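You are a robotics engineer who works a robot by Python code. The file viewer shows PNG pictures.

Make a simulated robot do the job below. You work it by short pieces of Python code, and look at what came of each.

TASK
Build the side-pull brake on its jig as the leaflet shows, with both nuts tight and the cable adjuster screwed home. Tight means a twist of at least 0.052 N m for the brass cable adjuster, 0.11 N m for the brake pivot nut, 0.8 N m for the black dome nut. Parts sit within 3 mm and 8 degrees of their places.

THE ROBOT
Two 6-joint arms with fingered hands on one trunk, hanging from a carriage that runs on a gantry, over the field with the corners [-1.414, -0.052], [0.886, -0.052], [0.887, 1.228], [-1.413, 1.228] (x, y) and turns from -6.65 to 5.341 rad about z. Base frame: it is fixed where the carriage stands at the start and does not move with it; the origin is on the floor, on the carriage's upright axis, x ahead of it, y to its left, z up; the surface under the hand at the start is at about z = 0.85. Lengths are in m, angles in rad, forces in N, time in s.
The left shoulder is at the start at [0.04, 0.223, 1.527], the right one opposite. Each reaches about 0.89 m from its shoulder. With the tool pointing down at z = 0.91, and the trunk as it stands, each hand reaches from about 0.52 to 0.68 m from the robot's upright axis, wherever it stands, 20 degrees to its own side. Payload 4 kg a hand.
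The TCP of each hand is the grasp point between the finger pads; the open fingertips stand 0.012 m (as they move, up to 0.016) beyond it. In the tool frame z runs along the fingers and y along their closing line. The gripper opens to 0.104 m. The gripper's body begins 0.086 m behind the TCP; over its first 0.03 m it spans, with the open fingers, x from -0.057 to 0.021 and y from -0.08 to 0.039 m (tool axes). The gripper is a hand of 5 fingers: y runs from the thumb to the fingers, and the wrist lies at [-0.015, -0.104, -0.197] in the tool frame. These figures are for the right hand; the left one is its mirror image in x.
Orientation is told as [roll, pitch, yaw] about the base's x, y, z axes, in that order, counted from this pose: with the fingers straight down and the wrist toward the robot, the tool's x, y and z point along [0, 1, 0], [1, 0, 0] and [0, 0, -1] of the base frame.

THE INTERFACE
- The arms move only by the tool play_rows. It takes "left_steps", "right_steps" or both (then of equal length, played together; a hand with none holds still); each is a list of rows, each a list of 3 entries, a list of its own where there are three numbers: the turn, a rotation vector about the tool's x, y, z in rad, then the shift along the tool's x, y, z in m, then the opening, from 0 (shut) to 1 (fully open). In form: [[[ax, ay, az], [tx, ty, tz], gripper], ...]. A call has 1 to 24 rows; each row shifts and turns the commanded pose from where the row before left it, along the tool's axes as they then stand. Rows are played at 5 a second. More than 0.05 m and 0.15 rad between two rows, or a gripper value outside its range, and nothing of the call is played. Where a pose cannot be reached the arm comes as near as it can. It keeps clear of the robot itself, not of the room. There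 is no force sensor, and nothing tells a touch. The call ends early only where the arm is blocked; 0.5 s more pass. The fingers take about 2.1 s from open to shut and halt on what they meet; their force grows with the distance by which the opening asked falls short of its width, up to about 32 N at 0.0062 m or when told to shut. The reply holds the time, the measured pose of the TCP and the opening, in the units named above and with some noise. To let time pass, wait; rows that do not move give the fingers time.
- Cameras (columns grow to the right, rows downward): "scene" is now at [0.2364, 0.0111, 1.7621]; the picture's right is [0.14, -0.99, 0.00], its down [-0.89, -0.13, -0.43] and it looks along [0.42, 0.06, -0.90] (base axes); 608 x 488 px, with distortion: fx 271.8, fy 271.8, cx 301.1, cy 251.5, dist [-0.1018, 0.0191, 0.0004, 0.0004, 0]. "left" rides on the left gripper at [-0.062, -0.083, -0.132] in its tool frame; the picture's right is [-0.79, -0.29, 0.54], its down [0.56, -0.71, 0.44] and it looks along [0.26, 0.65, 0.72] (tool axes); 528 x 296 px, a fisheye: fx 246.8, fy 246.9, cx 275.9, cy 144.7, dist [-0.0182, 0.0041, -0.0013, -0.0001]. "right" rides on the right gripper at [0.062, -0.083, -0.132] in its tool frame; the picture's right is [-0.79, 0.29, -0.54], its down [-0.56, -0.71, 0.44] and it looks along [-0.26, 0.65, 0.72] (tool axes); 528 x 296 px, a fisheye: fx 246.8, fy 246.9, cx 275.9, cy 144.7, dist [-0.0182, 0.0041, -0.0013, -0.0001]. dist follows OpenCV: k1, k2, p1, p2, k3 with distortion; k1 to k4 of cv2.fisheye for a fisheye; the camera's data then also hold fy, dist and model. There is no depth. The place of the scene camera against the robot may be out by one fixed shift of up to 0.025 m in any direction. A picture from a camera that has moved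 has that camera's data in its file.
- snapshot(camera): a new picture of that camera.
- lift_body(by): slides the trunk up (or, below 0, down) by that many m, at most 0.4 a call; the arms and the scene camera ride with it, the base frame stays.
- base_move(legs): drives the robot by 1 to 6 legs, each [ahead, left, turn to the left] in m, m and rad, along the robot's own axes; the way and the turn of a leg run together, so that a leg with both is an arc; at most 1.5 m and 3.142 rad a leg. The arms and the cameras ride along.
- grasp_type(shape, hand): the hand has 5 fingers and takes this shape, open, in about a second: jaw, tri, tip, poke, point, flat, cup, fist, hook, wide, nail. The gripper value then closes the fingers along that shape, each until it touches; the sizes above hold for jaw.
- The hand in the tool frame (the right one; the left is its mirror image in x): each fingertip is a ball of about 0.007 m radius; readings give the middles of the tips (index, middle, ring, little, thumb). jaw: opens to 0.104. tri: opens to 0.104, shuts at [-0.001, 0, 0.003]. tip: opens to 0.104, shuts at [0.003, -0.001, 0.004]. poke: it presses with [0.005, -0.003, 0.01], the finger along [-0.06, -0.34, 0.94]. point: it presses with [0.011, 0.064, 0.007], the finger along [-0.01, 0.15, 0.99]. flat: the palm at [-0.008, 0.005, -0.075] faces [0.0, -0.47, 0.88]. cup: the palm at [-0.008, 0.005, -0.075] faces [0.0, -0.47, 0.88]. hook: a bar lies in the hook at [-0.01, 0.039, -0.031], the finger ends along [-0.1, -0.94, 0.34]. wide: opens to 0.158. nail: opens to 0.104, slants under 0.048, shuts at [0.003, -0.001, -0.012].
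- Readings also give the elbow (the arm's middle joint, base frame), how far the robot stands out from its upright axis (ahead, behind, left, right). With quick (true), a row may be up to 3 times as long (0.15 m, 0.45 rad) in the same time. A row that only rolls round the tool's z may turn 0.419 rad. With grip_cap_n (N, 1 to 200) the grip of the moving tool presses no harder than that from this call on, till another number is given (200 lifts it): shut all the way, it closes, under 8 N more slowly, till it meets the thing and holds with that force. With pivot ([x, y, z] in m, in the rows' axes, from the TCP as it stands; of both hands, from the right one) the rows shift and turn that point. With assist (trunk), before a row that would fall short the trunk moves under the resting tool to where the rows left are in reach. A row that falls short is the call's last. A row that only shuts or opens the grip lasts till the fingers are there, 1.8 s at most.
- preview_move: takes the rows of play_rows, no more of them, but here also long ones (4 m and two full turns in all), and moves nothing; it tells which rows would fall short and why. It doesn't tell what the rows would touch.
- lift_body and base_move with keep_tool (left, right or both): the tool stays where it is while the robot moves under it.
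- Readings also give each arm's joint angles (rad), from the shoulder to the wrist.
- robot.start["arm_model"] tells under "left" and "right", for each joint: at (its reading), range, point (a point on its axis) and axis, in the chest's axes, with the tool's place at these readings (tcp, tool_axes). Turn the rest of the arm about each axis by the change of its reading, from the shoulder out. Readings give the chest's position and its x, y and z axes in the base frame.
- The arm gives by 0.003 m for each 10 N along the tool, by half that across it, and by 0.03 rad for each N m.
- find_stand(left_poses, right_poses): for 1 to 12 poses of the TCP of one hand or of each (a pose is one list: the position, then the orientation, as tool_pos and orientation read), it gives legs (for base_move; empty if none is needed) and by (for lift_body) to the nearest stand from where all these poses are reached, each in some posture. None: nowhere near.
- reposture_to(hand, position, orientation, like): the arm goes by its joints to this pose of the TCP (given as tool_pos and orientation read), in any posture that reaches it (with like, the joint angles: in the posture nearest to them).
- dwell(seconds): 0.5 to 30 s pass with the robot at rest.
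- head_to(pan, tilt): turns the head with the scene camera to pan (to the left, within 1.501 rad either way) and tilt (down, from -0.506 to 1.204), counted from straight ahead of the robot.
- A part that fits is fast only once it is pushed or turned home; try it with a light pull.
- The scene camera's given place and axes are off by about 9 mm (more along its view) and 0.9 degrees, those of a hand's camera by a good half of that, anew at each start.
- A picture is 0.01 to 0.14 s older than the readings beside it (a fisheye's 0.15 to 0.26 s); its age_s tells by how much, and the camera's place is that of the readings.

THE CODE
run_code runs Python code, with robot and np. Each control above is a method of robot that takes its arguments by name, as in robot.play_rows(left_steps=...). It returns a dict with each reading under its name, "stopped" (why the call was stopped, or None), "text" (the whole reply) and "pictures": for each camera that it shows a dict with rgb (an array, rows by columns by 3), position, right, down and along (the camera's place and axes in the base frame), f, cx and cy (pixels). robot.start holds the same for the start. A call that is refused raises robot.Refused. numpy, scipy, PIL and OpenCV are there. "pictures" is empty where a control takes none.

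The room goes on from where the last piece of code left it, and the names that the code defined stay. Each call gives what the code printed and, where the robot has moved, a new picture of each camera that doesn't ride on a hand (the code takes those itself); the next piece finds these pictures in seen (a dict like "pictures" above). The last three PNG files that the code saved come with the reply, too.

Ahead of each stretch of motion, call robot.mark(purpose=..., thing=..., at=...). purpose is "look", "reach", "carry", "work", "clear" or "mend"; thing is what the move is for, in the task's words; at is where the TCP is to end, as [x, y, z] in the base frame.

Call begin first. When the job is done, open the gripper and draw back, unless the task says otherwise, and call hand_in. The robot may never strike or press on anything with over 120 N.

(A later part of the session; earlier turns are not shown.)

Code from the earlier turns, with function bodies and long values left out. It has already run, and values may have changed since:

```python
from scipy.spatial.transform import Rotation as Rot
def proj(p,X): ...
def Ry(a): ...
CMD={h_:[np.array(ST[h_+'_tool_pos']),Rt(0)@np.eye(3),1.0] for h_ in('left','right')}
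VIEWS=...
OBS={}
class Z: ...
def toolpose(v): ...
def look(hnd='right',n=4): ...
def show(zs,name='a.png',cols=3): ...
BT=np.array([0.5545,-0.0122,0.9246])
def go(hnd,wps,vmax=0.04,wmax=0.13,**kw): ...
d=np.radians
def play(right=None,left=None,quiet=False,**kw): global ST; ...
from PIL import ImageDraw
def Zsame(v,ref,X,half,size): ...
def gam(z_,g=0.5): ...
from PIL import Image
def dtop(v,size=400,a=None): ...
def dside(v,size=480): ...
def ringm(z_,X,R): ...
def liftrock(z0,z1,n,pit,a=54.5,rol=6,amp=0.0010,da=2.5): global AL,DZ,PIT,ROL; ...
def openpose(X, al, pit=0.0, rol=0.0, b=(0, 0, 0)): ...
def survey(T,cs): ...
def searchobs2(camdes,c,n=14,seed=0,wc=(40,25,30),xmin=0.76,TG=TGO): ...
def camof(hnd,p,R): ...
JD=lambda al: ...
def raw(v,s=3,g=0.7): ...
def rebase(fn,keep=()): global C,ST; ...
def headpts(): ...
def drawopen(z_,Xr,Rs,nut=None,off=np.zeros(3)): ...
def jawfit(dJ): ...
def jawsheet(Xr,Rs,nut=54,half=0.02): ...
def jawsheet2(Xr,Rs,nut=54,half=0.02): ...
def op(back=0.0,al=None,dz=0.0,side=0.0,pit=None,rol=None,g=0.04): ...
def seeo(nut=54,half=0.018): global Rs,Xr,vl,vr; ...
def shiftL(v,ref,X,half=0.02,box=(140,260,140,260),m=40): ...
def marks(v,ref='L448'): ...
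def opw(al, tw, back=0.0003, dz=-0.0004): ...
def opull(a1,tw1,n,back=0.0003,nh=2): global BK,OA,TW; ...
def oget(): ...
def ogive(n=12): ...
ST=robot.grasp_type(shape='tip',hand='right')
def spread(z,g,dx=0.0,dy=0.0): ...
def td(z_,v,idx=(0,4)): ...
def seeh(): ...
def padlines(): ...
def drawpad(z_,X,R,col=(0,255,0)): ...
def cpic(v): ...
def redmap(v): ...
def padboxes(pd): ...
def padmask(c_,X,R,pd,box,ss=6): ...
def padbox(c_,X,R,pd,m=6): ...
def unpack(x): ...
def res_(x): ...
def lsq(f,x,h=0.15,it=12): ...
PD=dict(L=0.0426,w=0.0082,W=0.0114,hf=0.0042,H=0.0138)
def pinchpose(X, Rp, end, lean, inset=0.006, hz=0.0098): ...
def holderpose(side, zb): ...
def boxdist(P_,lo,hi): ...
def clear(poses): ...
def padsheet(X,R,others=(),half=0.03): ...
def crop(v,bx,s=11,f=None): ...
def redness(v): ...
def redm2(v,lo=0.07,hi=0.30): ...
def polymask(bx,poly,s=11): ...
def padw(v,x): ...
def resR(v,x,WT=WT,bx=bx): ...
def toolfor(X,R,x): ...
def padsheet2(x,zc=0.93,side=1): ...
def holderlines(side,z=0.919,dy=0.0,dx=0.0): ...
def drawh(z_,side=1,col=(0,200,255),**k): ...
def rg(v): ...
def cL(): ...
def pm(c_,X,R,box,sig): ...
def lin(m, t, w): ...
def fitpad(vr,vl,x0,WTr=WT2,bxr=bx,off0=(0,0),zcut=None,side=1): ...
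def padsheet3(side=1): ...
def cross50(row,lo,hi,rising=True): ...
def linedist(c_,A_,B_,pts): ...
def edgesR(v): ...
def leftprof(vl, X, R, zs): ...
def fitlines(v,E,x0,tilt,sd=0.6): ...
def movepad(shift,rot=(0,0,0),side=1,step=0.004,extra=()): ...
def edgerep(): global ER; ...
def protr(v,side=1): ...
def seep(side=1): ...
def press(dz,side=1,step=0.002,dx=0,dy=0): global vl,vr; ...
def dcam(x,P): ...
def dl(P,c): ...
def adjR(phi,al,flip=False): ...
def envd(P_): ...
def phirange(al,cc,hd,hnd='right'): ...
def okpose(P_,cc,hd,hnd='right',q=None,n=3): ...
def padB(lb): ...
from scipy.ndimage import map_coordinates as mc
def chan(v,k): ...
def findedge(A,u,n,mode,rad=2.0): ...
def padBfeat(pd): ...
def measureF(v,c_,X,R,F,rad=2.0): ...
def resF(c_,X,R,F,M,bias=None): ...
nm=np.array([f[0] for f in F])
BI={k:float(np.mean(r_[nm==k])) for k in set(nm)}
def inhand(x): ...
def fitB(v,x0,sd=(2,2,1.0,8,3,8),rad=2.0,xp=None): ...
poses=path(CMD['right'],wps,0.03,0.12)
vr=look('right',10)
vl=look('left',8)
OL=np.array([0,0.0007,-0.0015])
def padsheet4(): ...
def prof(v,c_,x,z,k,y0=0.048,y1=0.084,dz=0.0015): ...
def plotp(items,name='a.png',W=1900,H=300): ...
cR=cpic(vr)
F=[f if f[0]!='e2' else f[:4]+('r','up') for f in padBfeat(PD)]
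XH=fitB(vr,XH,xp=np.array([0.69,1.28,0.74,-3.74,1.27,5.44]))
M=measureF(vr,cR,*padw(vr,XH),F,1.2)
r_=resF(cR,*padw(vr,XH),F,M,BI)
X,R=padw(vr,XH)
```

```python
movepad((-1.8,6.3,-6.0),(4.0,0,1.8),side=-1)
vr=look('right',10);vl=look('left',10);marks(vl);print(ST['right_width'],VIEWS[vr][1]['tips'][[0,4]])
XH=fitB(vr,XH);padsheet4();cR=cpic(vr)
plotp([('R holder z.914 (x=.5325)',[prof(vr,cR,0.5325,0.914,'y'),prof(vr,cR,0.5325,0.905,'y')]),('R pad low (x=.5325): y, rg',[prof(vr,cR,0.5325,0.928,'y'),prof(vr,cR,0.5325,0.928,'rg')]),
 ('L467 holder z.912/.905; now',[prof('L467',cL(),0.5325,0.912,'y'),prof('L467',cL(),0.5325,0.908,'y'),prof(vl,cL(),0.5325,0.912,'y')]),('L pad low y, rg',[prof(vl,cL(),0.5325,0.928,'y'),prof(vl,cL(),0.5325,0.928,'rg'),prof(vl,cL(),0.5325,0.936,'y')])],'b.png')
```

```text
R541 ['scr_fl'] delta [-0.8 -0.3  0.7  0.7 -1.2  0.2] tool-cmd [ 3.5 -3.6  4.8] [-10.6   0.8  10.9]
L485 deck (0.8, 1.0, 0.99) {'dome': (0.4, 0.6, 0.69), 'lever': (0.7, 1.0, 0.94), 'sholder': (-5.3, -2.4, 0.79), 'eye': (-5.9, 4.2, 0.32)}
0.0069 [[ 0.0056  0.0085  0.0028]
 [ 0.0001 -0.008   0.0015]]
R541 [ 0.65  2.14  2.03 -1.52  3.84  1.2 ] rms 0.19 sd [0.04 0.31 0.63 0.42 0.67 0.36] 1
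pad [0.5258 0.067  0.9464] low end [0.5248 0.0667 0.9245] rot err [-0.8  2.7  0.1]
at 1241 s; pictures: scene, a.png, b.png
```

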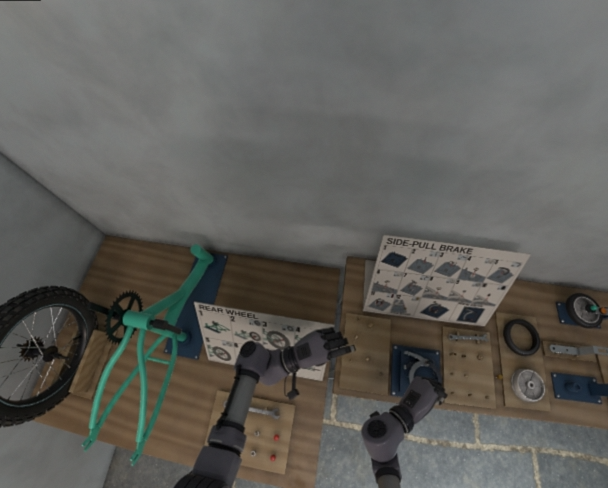

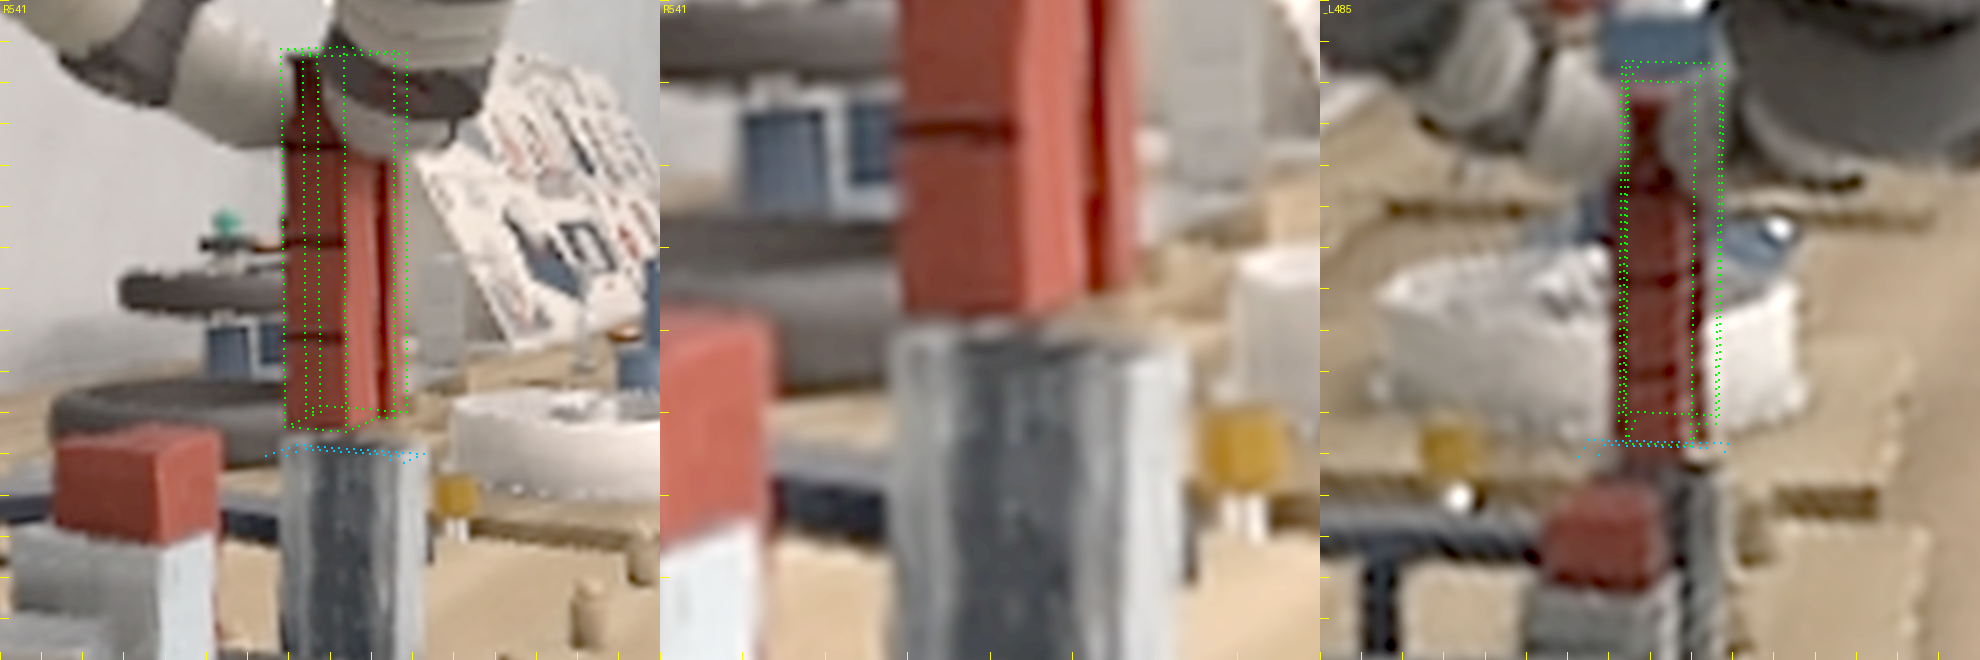

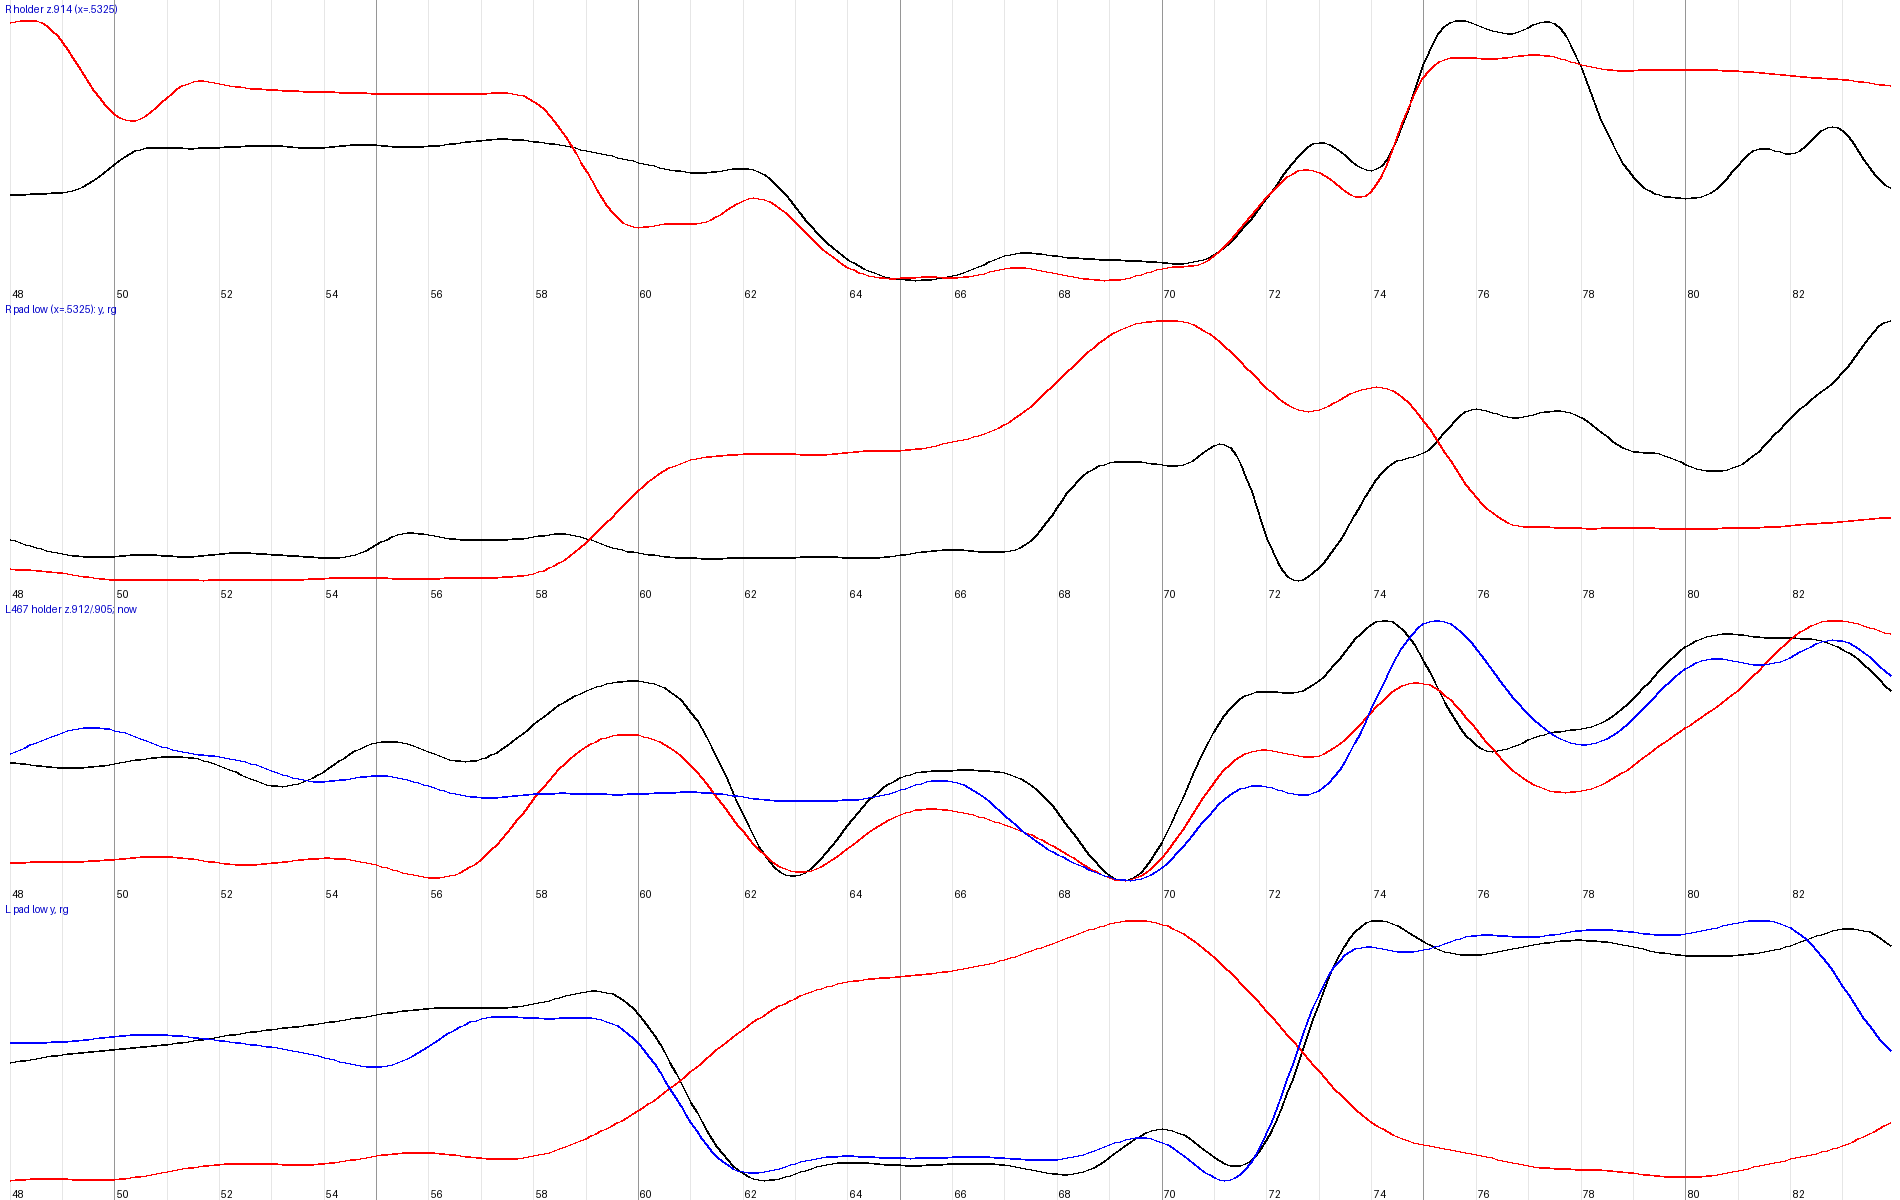

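```python
movepad((0.5,0.0,-7.5),side=-1,step=0.002)
vr=look('right',10);vl=look('left',8);marks(vl);print(ST['right_width'],VIEWS[vr][1]['tips'][[0,4]])
print(fitB(vr,XH));padsheet4()
```

```text
R542 ['scr_fl'] delta [-0.5 -1.2  1.   1.8 -1.2 -0.5] tool-cmd [ 3.9 -4.4  6.1] [-14.1   0.2   8.9]
L486 deck (0.9, 0.8, 0.99) {'dome': (0.8, 1.0, 0.6), 'lever': (0.8, 1.3, 0.94), 'sholder': (-4.9, -2.3, 0.76), 'eye': (-5.8, 4.1, 0.35)}
0.007 [[ 0.0062  0.0058  0.0032]
 [-0.001  -0.0074  0.0022]]
R542 [ 0.8   5.98  3.18  3.97 10.46 -9.29] rms 0.28 sd [0.13 0.9  1.73 1.23 1.45 0.95] 19
[ 0.8021  5.9794  3.1799  3.9715 10.4618 -9.2931]
pad [0.5267 0.0662 0.9402] low end [0.5257 0.0658 0.9182] rot err [-1.   2.6 -0. ]
at 1242 s; pictures: scene, a.png
```

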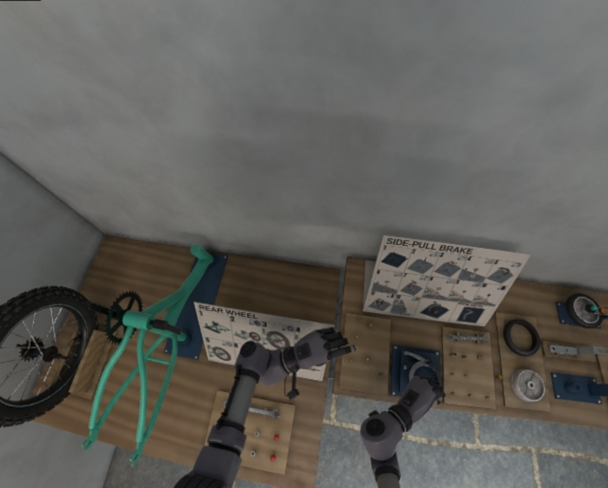

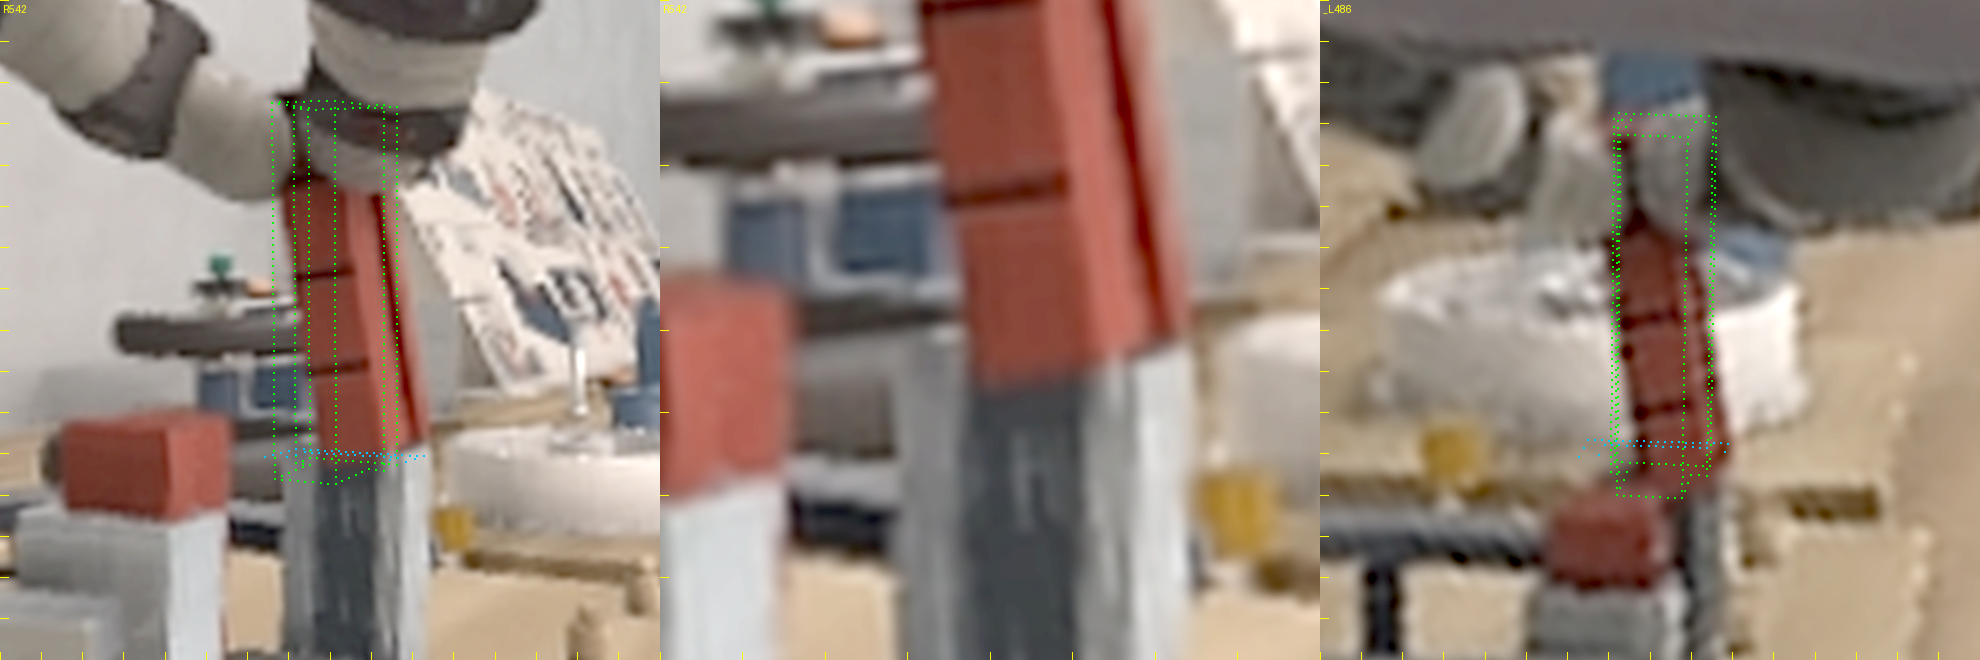

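```python
x_=np.array([-1.0,1.0,2.0,-1.5,3.0,10.5])
for rad in (4,2):x_=fitB(vr,x_,sd=(3,3,1.5,8,5,8),rad=rad)
XHo=XH.copy();XH=x_;padsheet4()
cR=cpic(vr)
plotp([('R holder z.914 (x=.5325)',[prof(vr,cR,0.5325,0.912,'y'),prof(vr,cR,0.5325,0.905,'y')]),('R pad low (x=.5325): y, rg',[prof(vr,cR,0.5325,0.9235,'y',dz=0.0007),prof(vr,cR,0.5325,0.9235,'rg',dz=0.0007)]),
 ('L467 holder z.912/.905; now',[prof('L467',cL(),0.5325,0.912,'y'),prof('L467',cL(),0.5325,0.908,'y'),prof(vl,cL(),0.5325,0.912,'y')]),('L pad low y, rg',[prof(vl,cL(),0.5325,0.9235,'y',dz=0.0007),prof(vl,cL(),0.5325,0.928,'y',dz=0.0007),prof(vl,cL(),0.5325,0.936,'y',dz=0.0007)])],'b.png')
```

```text
R542 [-1.68  2.24  3.89 -5.66  6.72  9.99] rms 0.3 sd [0.06 0.3  0.66 0.35 0.57 0.31] 0
R542 [-1.7   2.39  4.28 -5.72  7.27  9.83] rms 0.28 sd [0.05 0.27 0.58 0.34 0.57 0.3 ] 0
pad [0.528  0.068  0.9433] low end [0.5256 0.0708 0.9216] rot err [7.6 6.  4.2]
at 1242 s; pictures: a.png, b.png
```

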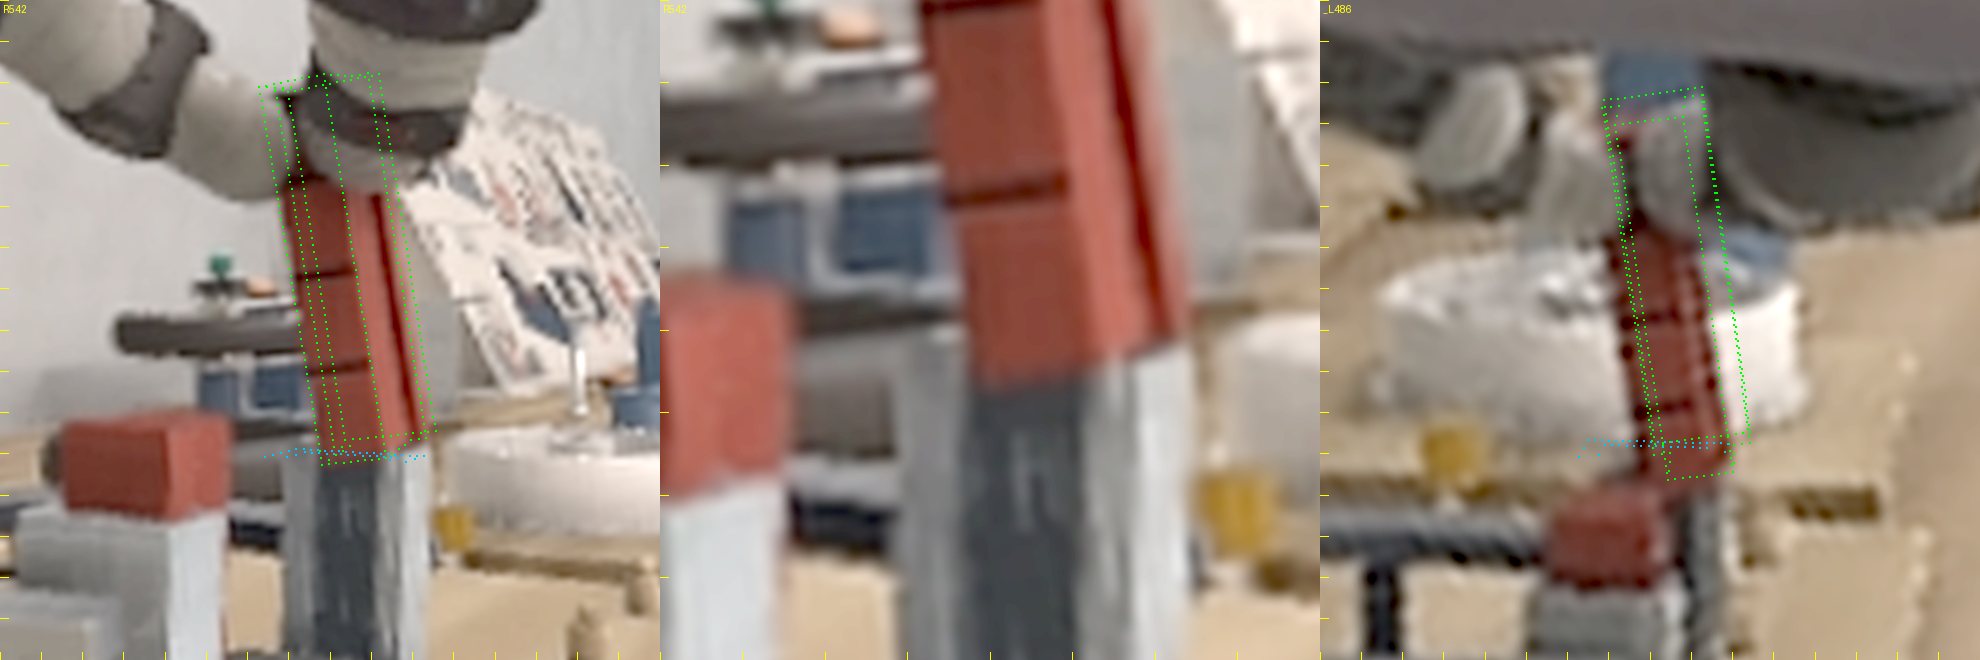

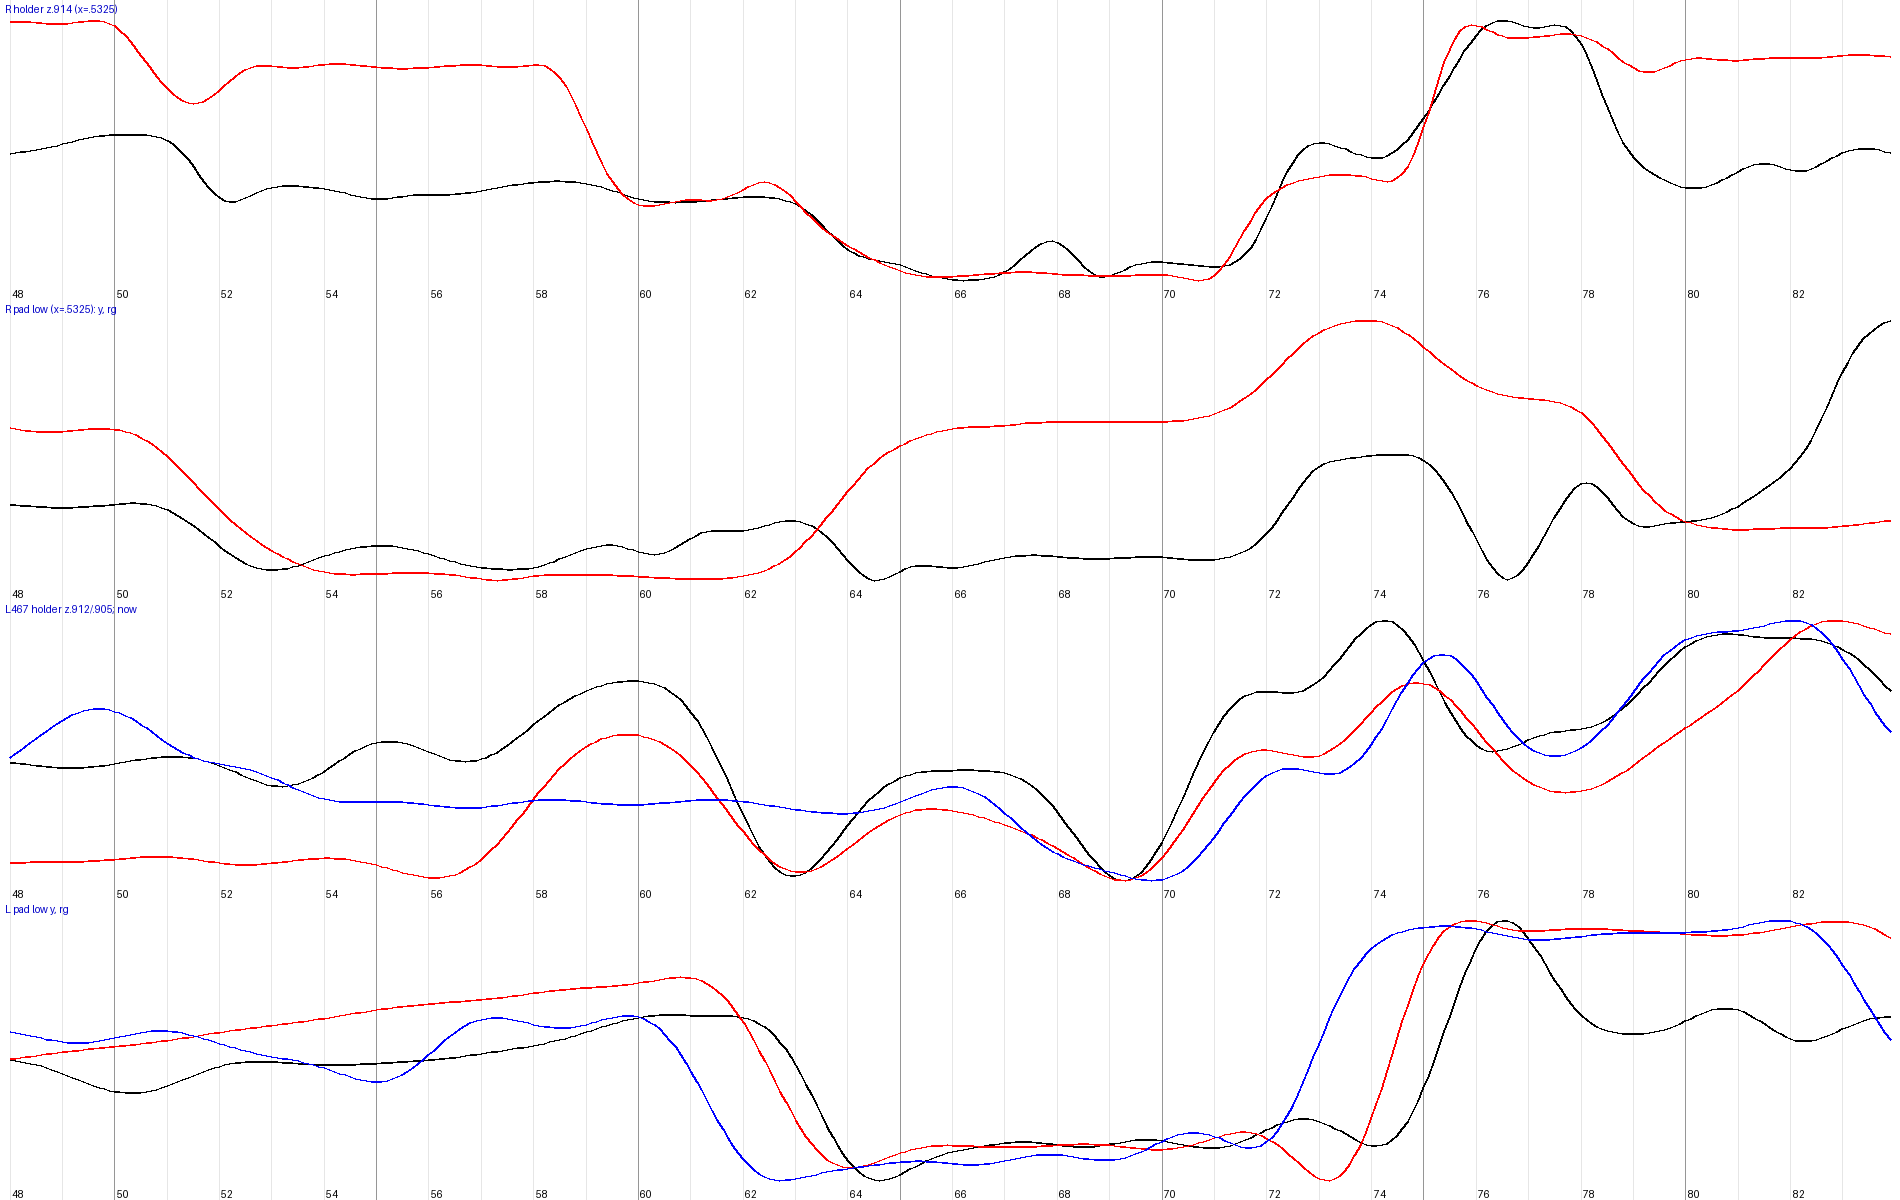

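```python
robot.mark(purpose='mend',thing='second red brake pad',at=list(CMD['right'][0]+[0,0,0.004]))
movepad((0,0,5.0),side=-1,step=0.003)
vr=look('right',10);vl=look('left',8);marks(vl);print(ST['right_width'],VIEWS[vr][1]['tips'][[0,4]])
x_=XH+[1.0,0,-1,0,-1,-2]
for rad in (4,2):x_=fitB(vr,x_,sd=(3,3,1.0,8,3,8),rad=rad)
XH=x_;padsheet4()
```

```text
R543 ['scr_fl'] delta [ 0.4 -0.3 -0.1  0.3  0.5 -0.4] tool-cmd [ 4.1 -3.4  4.4] [-10.3   0.3  11.9]
L487 deck (0.7, 1.0, 0.99) {'dome': (0.6, 0.4, 0.63), 'lever': (0.8, 1.2, 0.94), 'sholder': (-5.2, -2.4, 0.77), 'eye': (-6.7, 3.2, 0.32)}
0.007 [[ 0.0062  0.0058  0.0032]
 [-0.0002 -0.0084  0.002 ]]
R543 [ 0.07  1.64  1.7  -2.2   2.05  7.32] rms 0.24 sd [0.05 0.28 0.59 0.37 0.61 0.33] 1
R543 [ 0.19  1.27  0.88 -2.07  0.5   7.99] rms 0.26 sd [0.06 0.25 0.53 0.34 0.62 0.34] 1
pad [0.5267 0.0682 0.9434] low end [0.5269 0.0705 0.9215] rot err [ 6.  -0.8  0.9]
at 1243 s; pictures: scene, a.png
```

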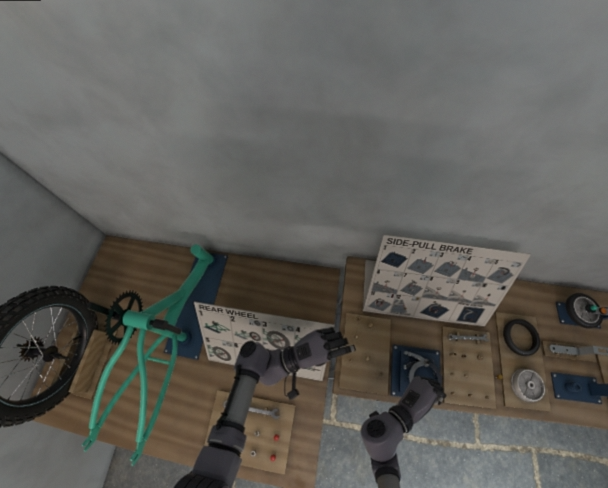

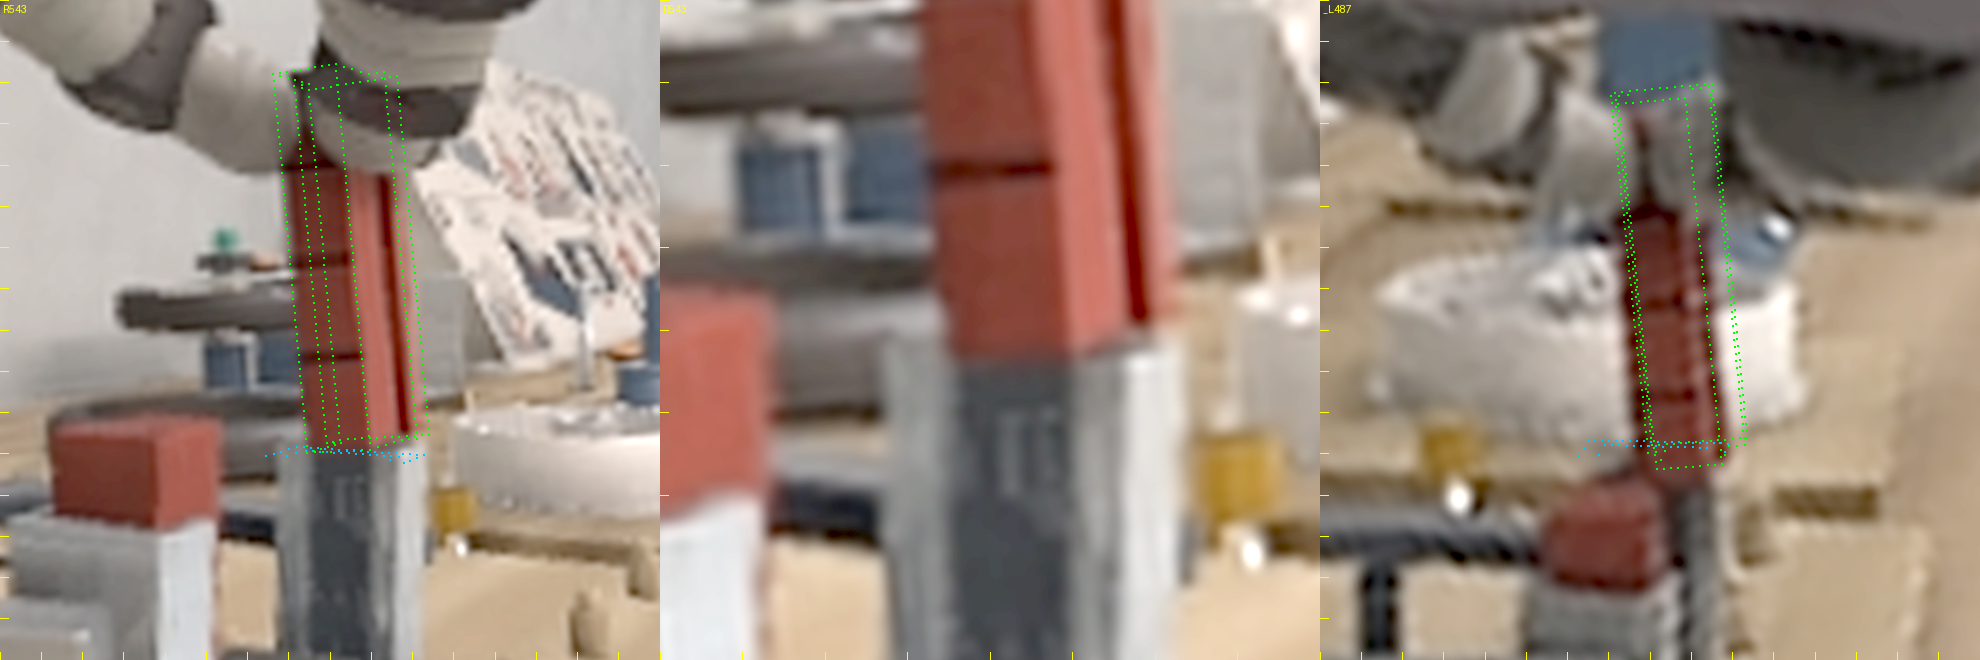

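```python
X,R=padw(vr,XH);lo=X+R[:,0]*PD['L']/2;pp,RR=toolpose(vr);dR=Ry(d(-16))
dp=lo+dR@(pp-lo)-pp+np.array([2.6,-0.7,3.0])*1e-3
c_p,c_R=CMD['right'][0].copy(),CMD['right'][1].copy()
go('right',[(c_p+[0.0005,0,0.003],None,None),(c_p+dp,dR@c_R,None,0.004),(None,None,None),(None,None,None)],wmax=0.07,quiet=True)
vr=look('right',10);vl=look('left',10);marks(vl);print(ST['right_width'],VIEWS[vr][1]['tips'][[0,4]])
x_=XH
for rad in (3,2):x_=fitB(vr,x_,sd=(3,3,1.0,8,3,8),rad=rad,xp=XH+[0,0,0.7,0,1.5,0])
XH=x_;OL=np.array([0,0,-0.0025]);padsheet4()
def profsheet(zp):
    cR=cpic(vr)
    plotp([('R holder (x=.5325)',[prof(vr,cR,0.5325,0.912,'y'),prof(vr,cR,0.5325,0.905,'y')]),('R pad low (x=.5325): y, rg',[prof(vr,cR,0.5325,zp,'y',dz=0.0007),prof(vr,cR,0.5325,zp,'rg',dz=0.0007)]),
 ('L467 holder z.912/.905; now',[prof('L467',cL(),0.5325,0.912,'y'),prof('L467',cL(),0.5325,0.908,'y'),prof(vl,cL(),0.5325,0.912,'y')]),('L pad low y, rg',[prof(vl,cL(),0.5325,zp,'y',dz=0.0007),prof(vl,cL(),0.5325,zp+0.004,'y',dz=0.0007),prof(vl,cL(),0.5325,zp+0.012,'y',dz=0.0007)])],'b.png')
profsheet(0.928);print(cpic(vr)['position'])
```

```text
R544 ['scr_fl'] delta [-0.  -0.9  0.3  0.9 -0.1 -0.3] tool-cmd [ 3.6 -3.4  5.4] [-7.2 -0.8  7.7]
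L488 deck (0.4, 0.8, 0.99) {'dome': (2.5, -0.5, 0.74), 'lever': (0.9, 1.3, 0.95), 'sholder': (-4.9, -2.3, 0.79), 'eye': (-5.5, 3.8, 0.47)}
0.007 [[ 0.0062  0.0058  0.0032]
 [-0.0002 -0.0084  0.002 ]]
R544 [ 0.07  1.53  1.75 -2.05  3.42  6.89] rms 0.22 sd [0.04 0.22 0.43 0.37 0.49 0.3 ] 0
R544 [ 0.08  1.5   1.67 -2.15  3.2   6.97] rms 0.22 sd [0.04 0.22 0.43 0.37 0.5  0.3 ] 0
pad [0.5226 0.0675 0.947 ] low end [0.528  0.0695 0.9258] rot err [  5.2 -14.1   1.5]
[0.6797 0.1369 0.995 ]
at 1245 s; pictures: scene, a.png, b.png
```

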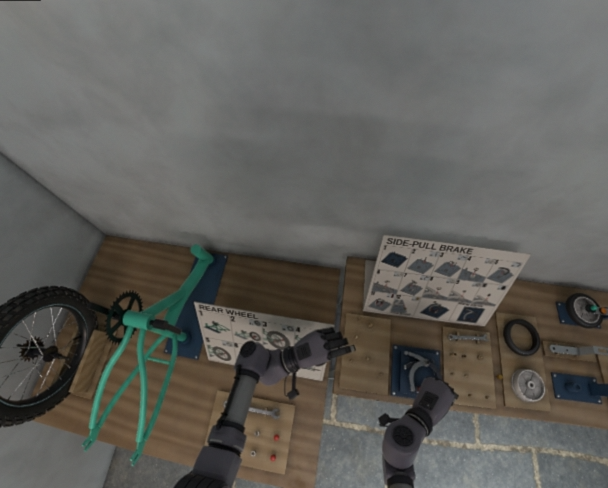

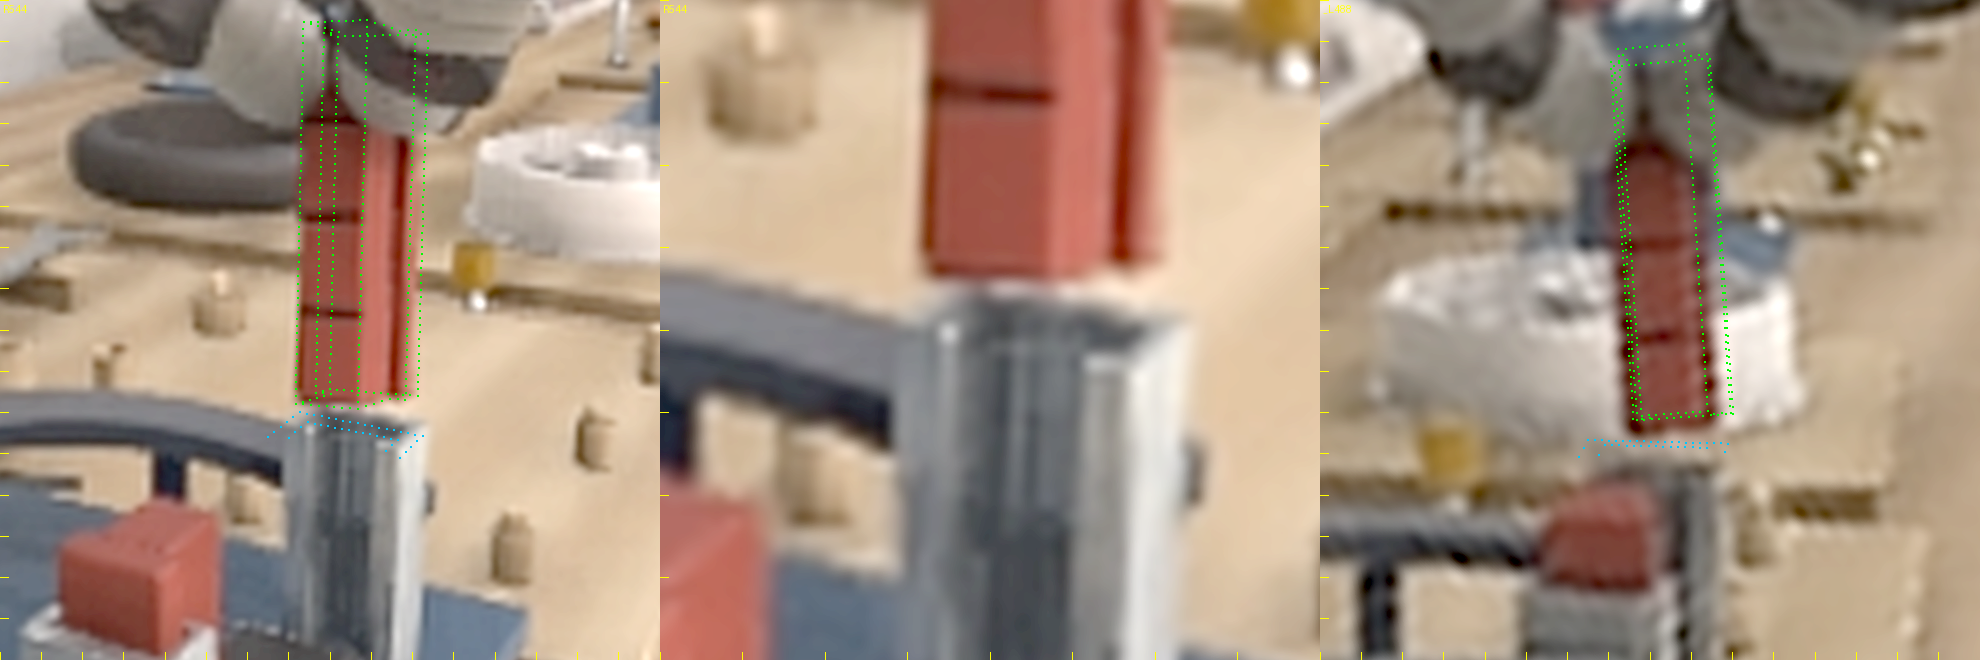

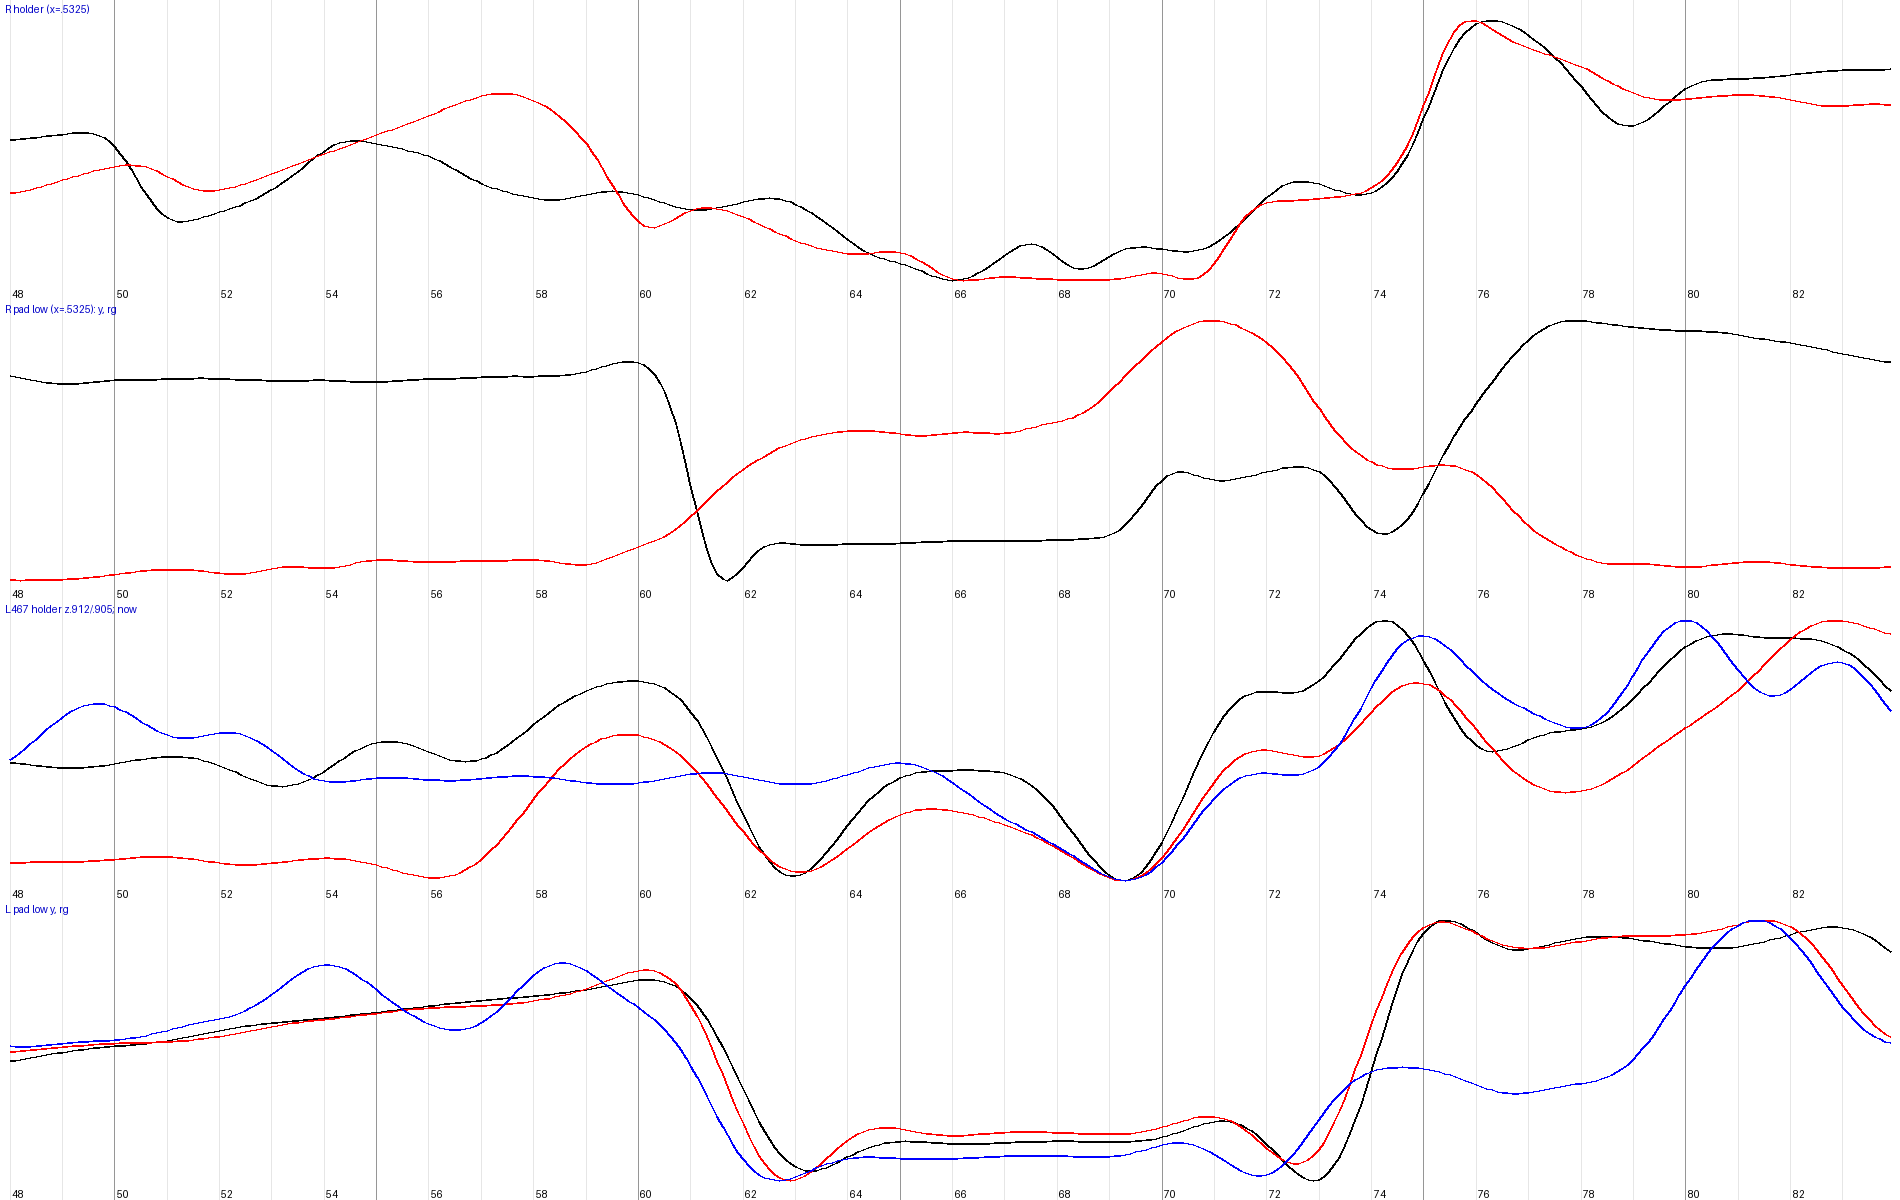

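```python
robot.mark(purpose='carry',thing='second red brake pad',at=list(CMD['right'][0]+[0.005,0,-0.03]))
def lookB(zp=None):
    global vr,vl,XH
    vr=look('right',10);vl=look('left',8);marks(vl);print(ST['right_width'],VIEWS[vr][1]['tips'][[0,4]].tolist())
    x_=XH
    for rad in (3,2):x_=fitB(vr,x_,sd=(3,3,1.0,8,3,8),rad=rad,xp=XH)
    XH=x_;padsheet4()
    if zp:profsheet(zp)
movepad((0.7,0.2,-5.8),side=-1,step=0.002);lookB(0.924)
```

```text
R545 ['scr_bl', 'scr_fl', 'scr_fr'] delta [ 0.7 -0.7  1.4  0.2 -1.1 -1.1] tool-cmd [ 3.9 -3.8  4.6] [-4.8 -5.7  6.3]
L489 deck (0.8, 0.9, 0.99) {'dome': (0.9, 0.6, 0.68), 'lever': (0.7, 1.3, 0.93), 'sholder': (-5.1, -2.3, 0.77), 'eye': (-5.5, 4.1, 0.46)}
0.007 [[0.0062, 0.0053, 0.0028], [0.001, -0.007, 0.0016]]
R545 [-0.03  2.41  3.85 -1.65  6.73  6.01] rms 0.35 sd [0.05 0.34 0.72 0.4  0.73 0.4 ] 1
R545 [-0.05  2.57  4.19 -1.78  6.95  5.89] rms 0.34 sd [0.05 0.33 0.71 0.4  0.74 0.41] 1
pad [0.5251 0.0682 0.9418] low end [0.5291 0.0698 0.9202] rot err [  4.3 -10.7   0.8]
at 1246 s; pictures: scene, a.png, b.png
```

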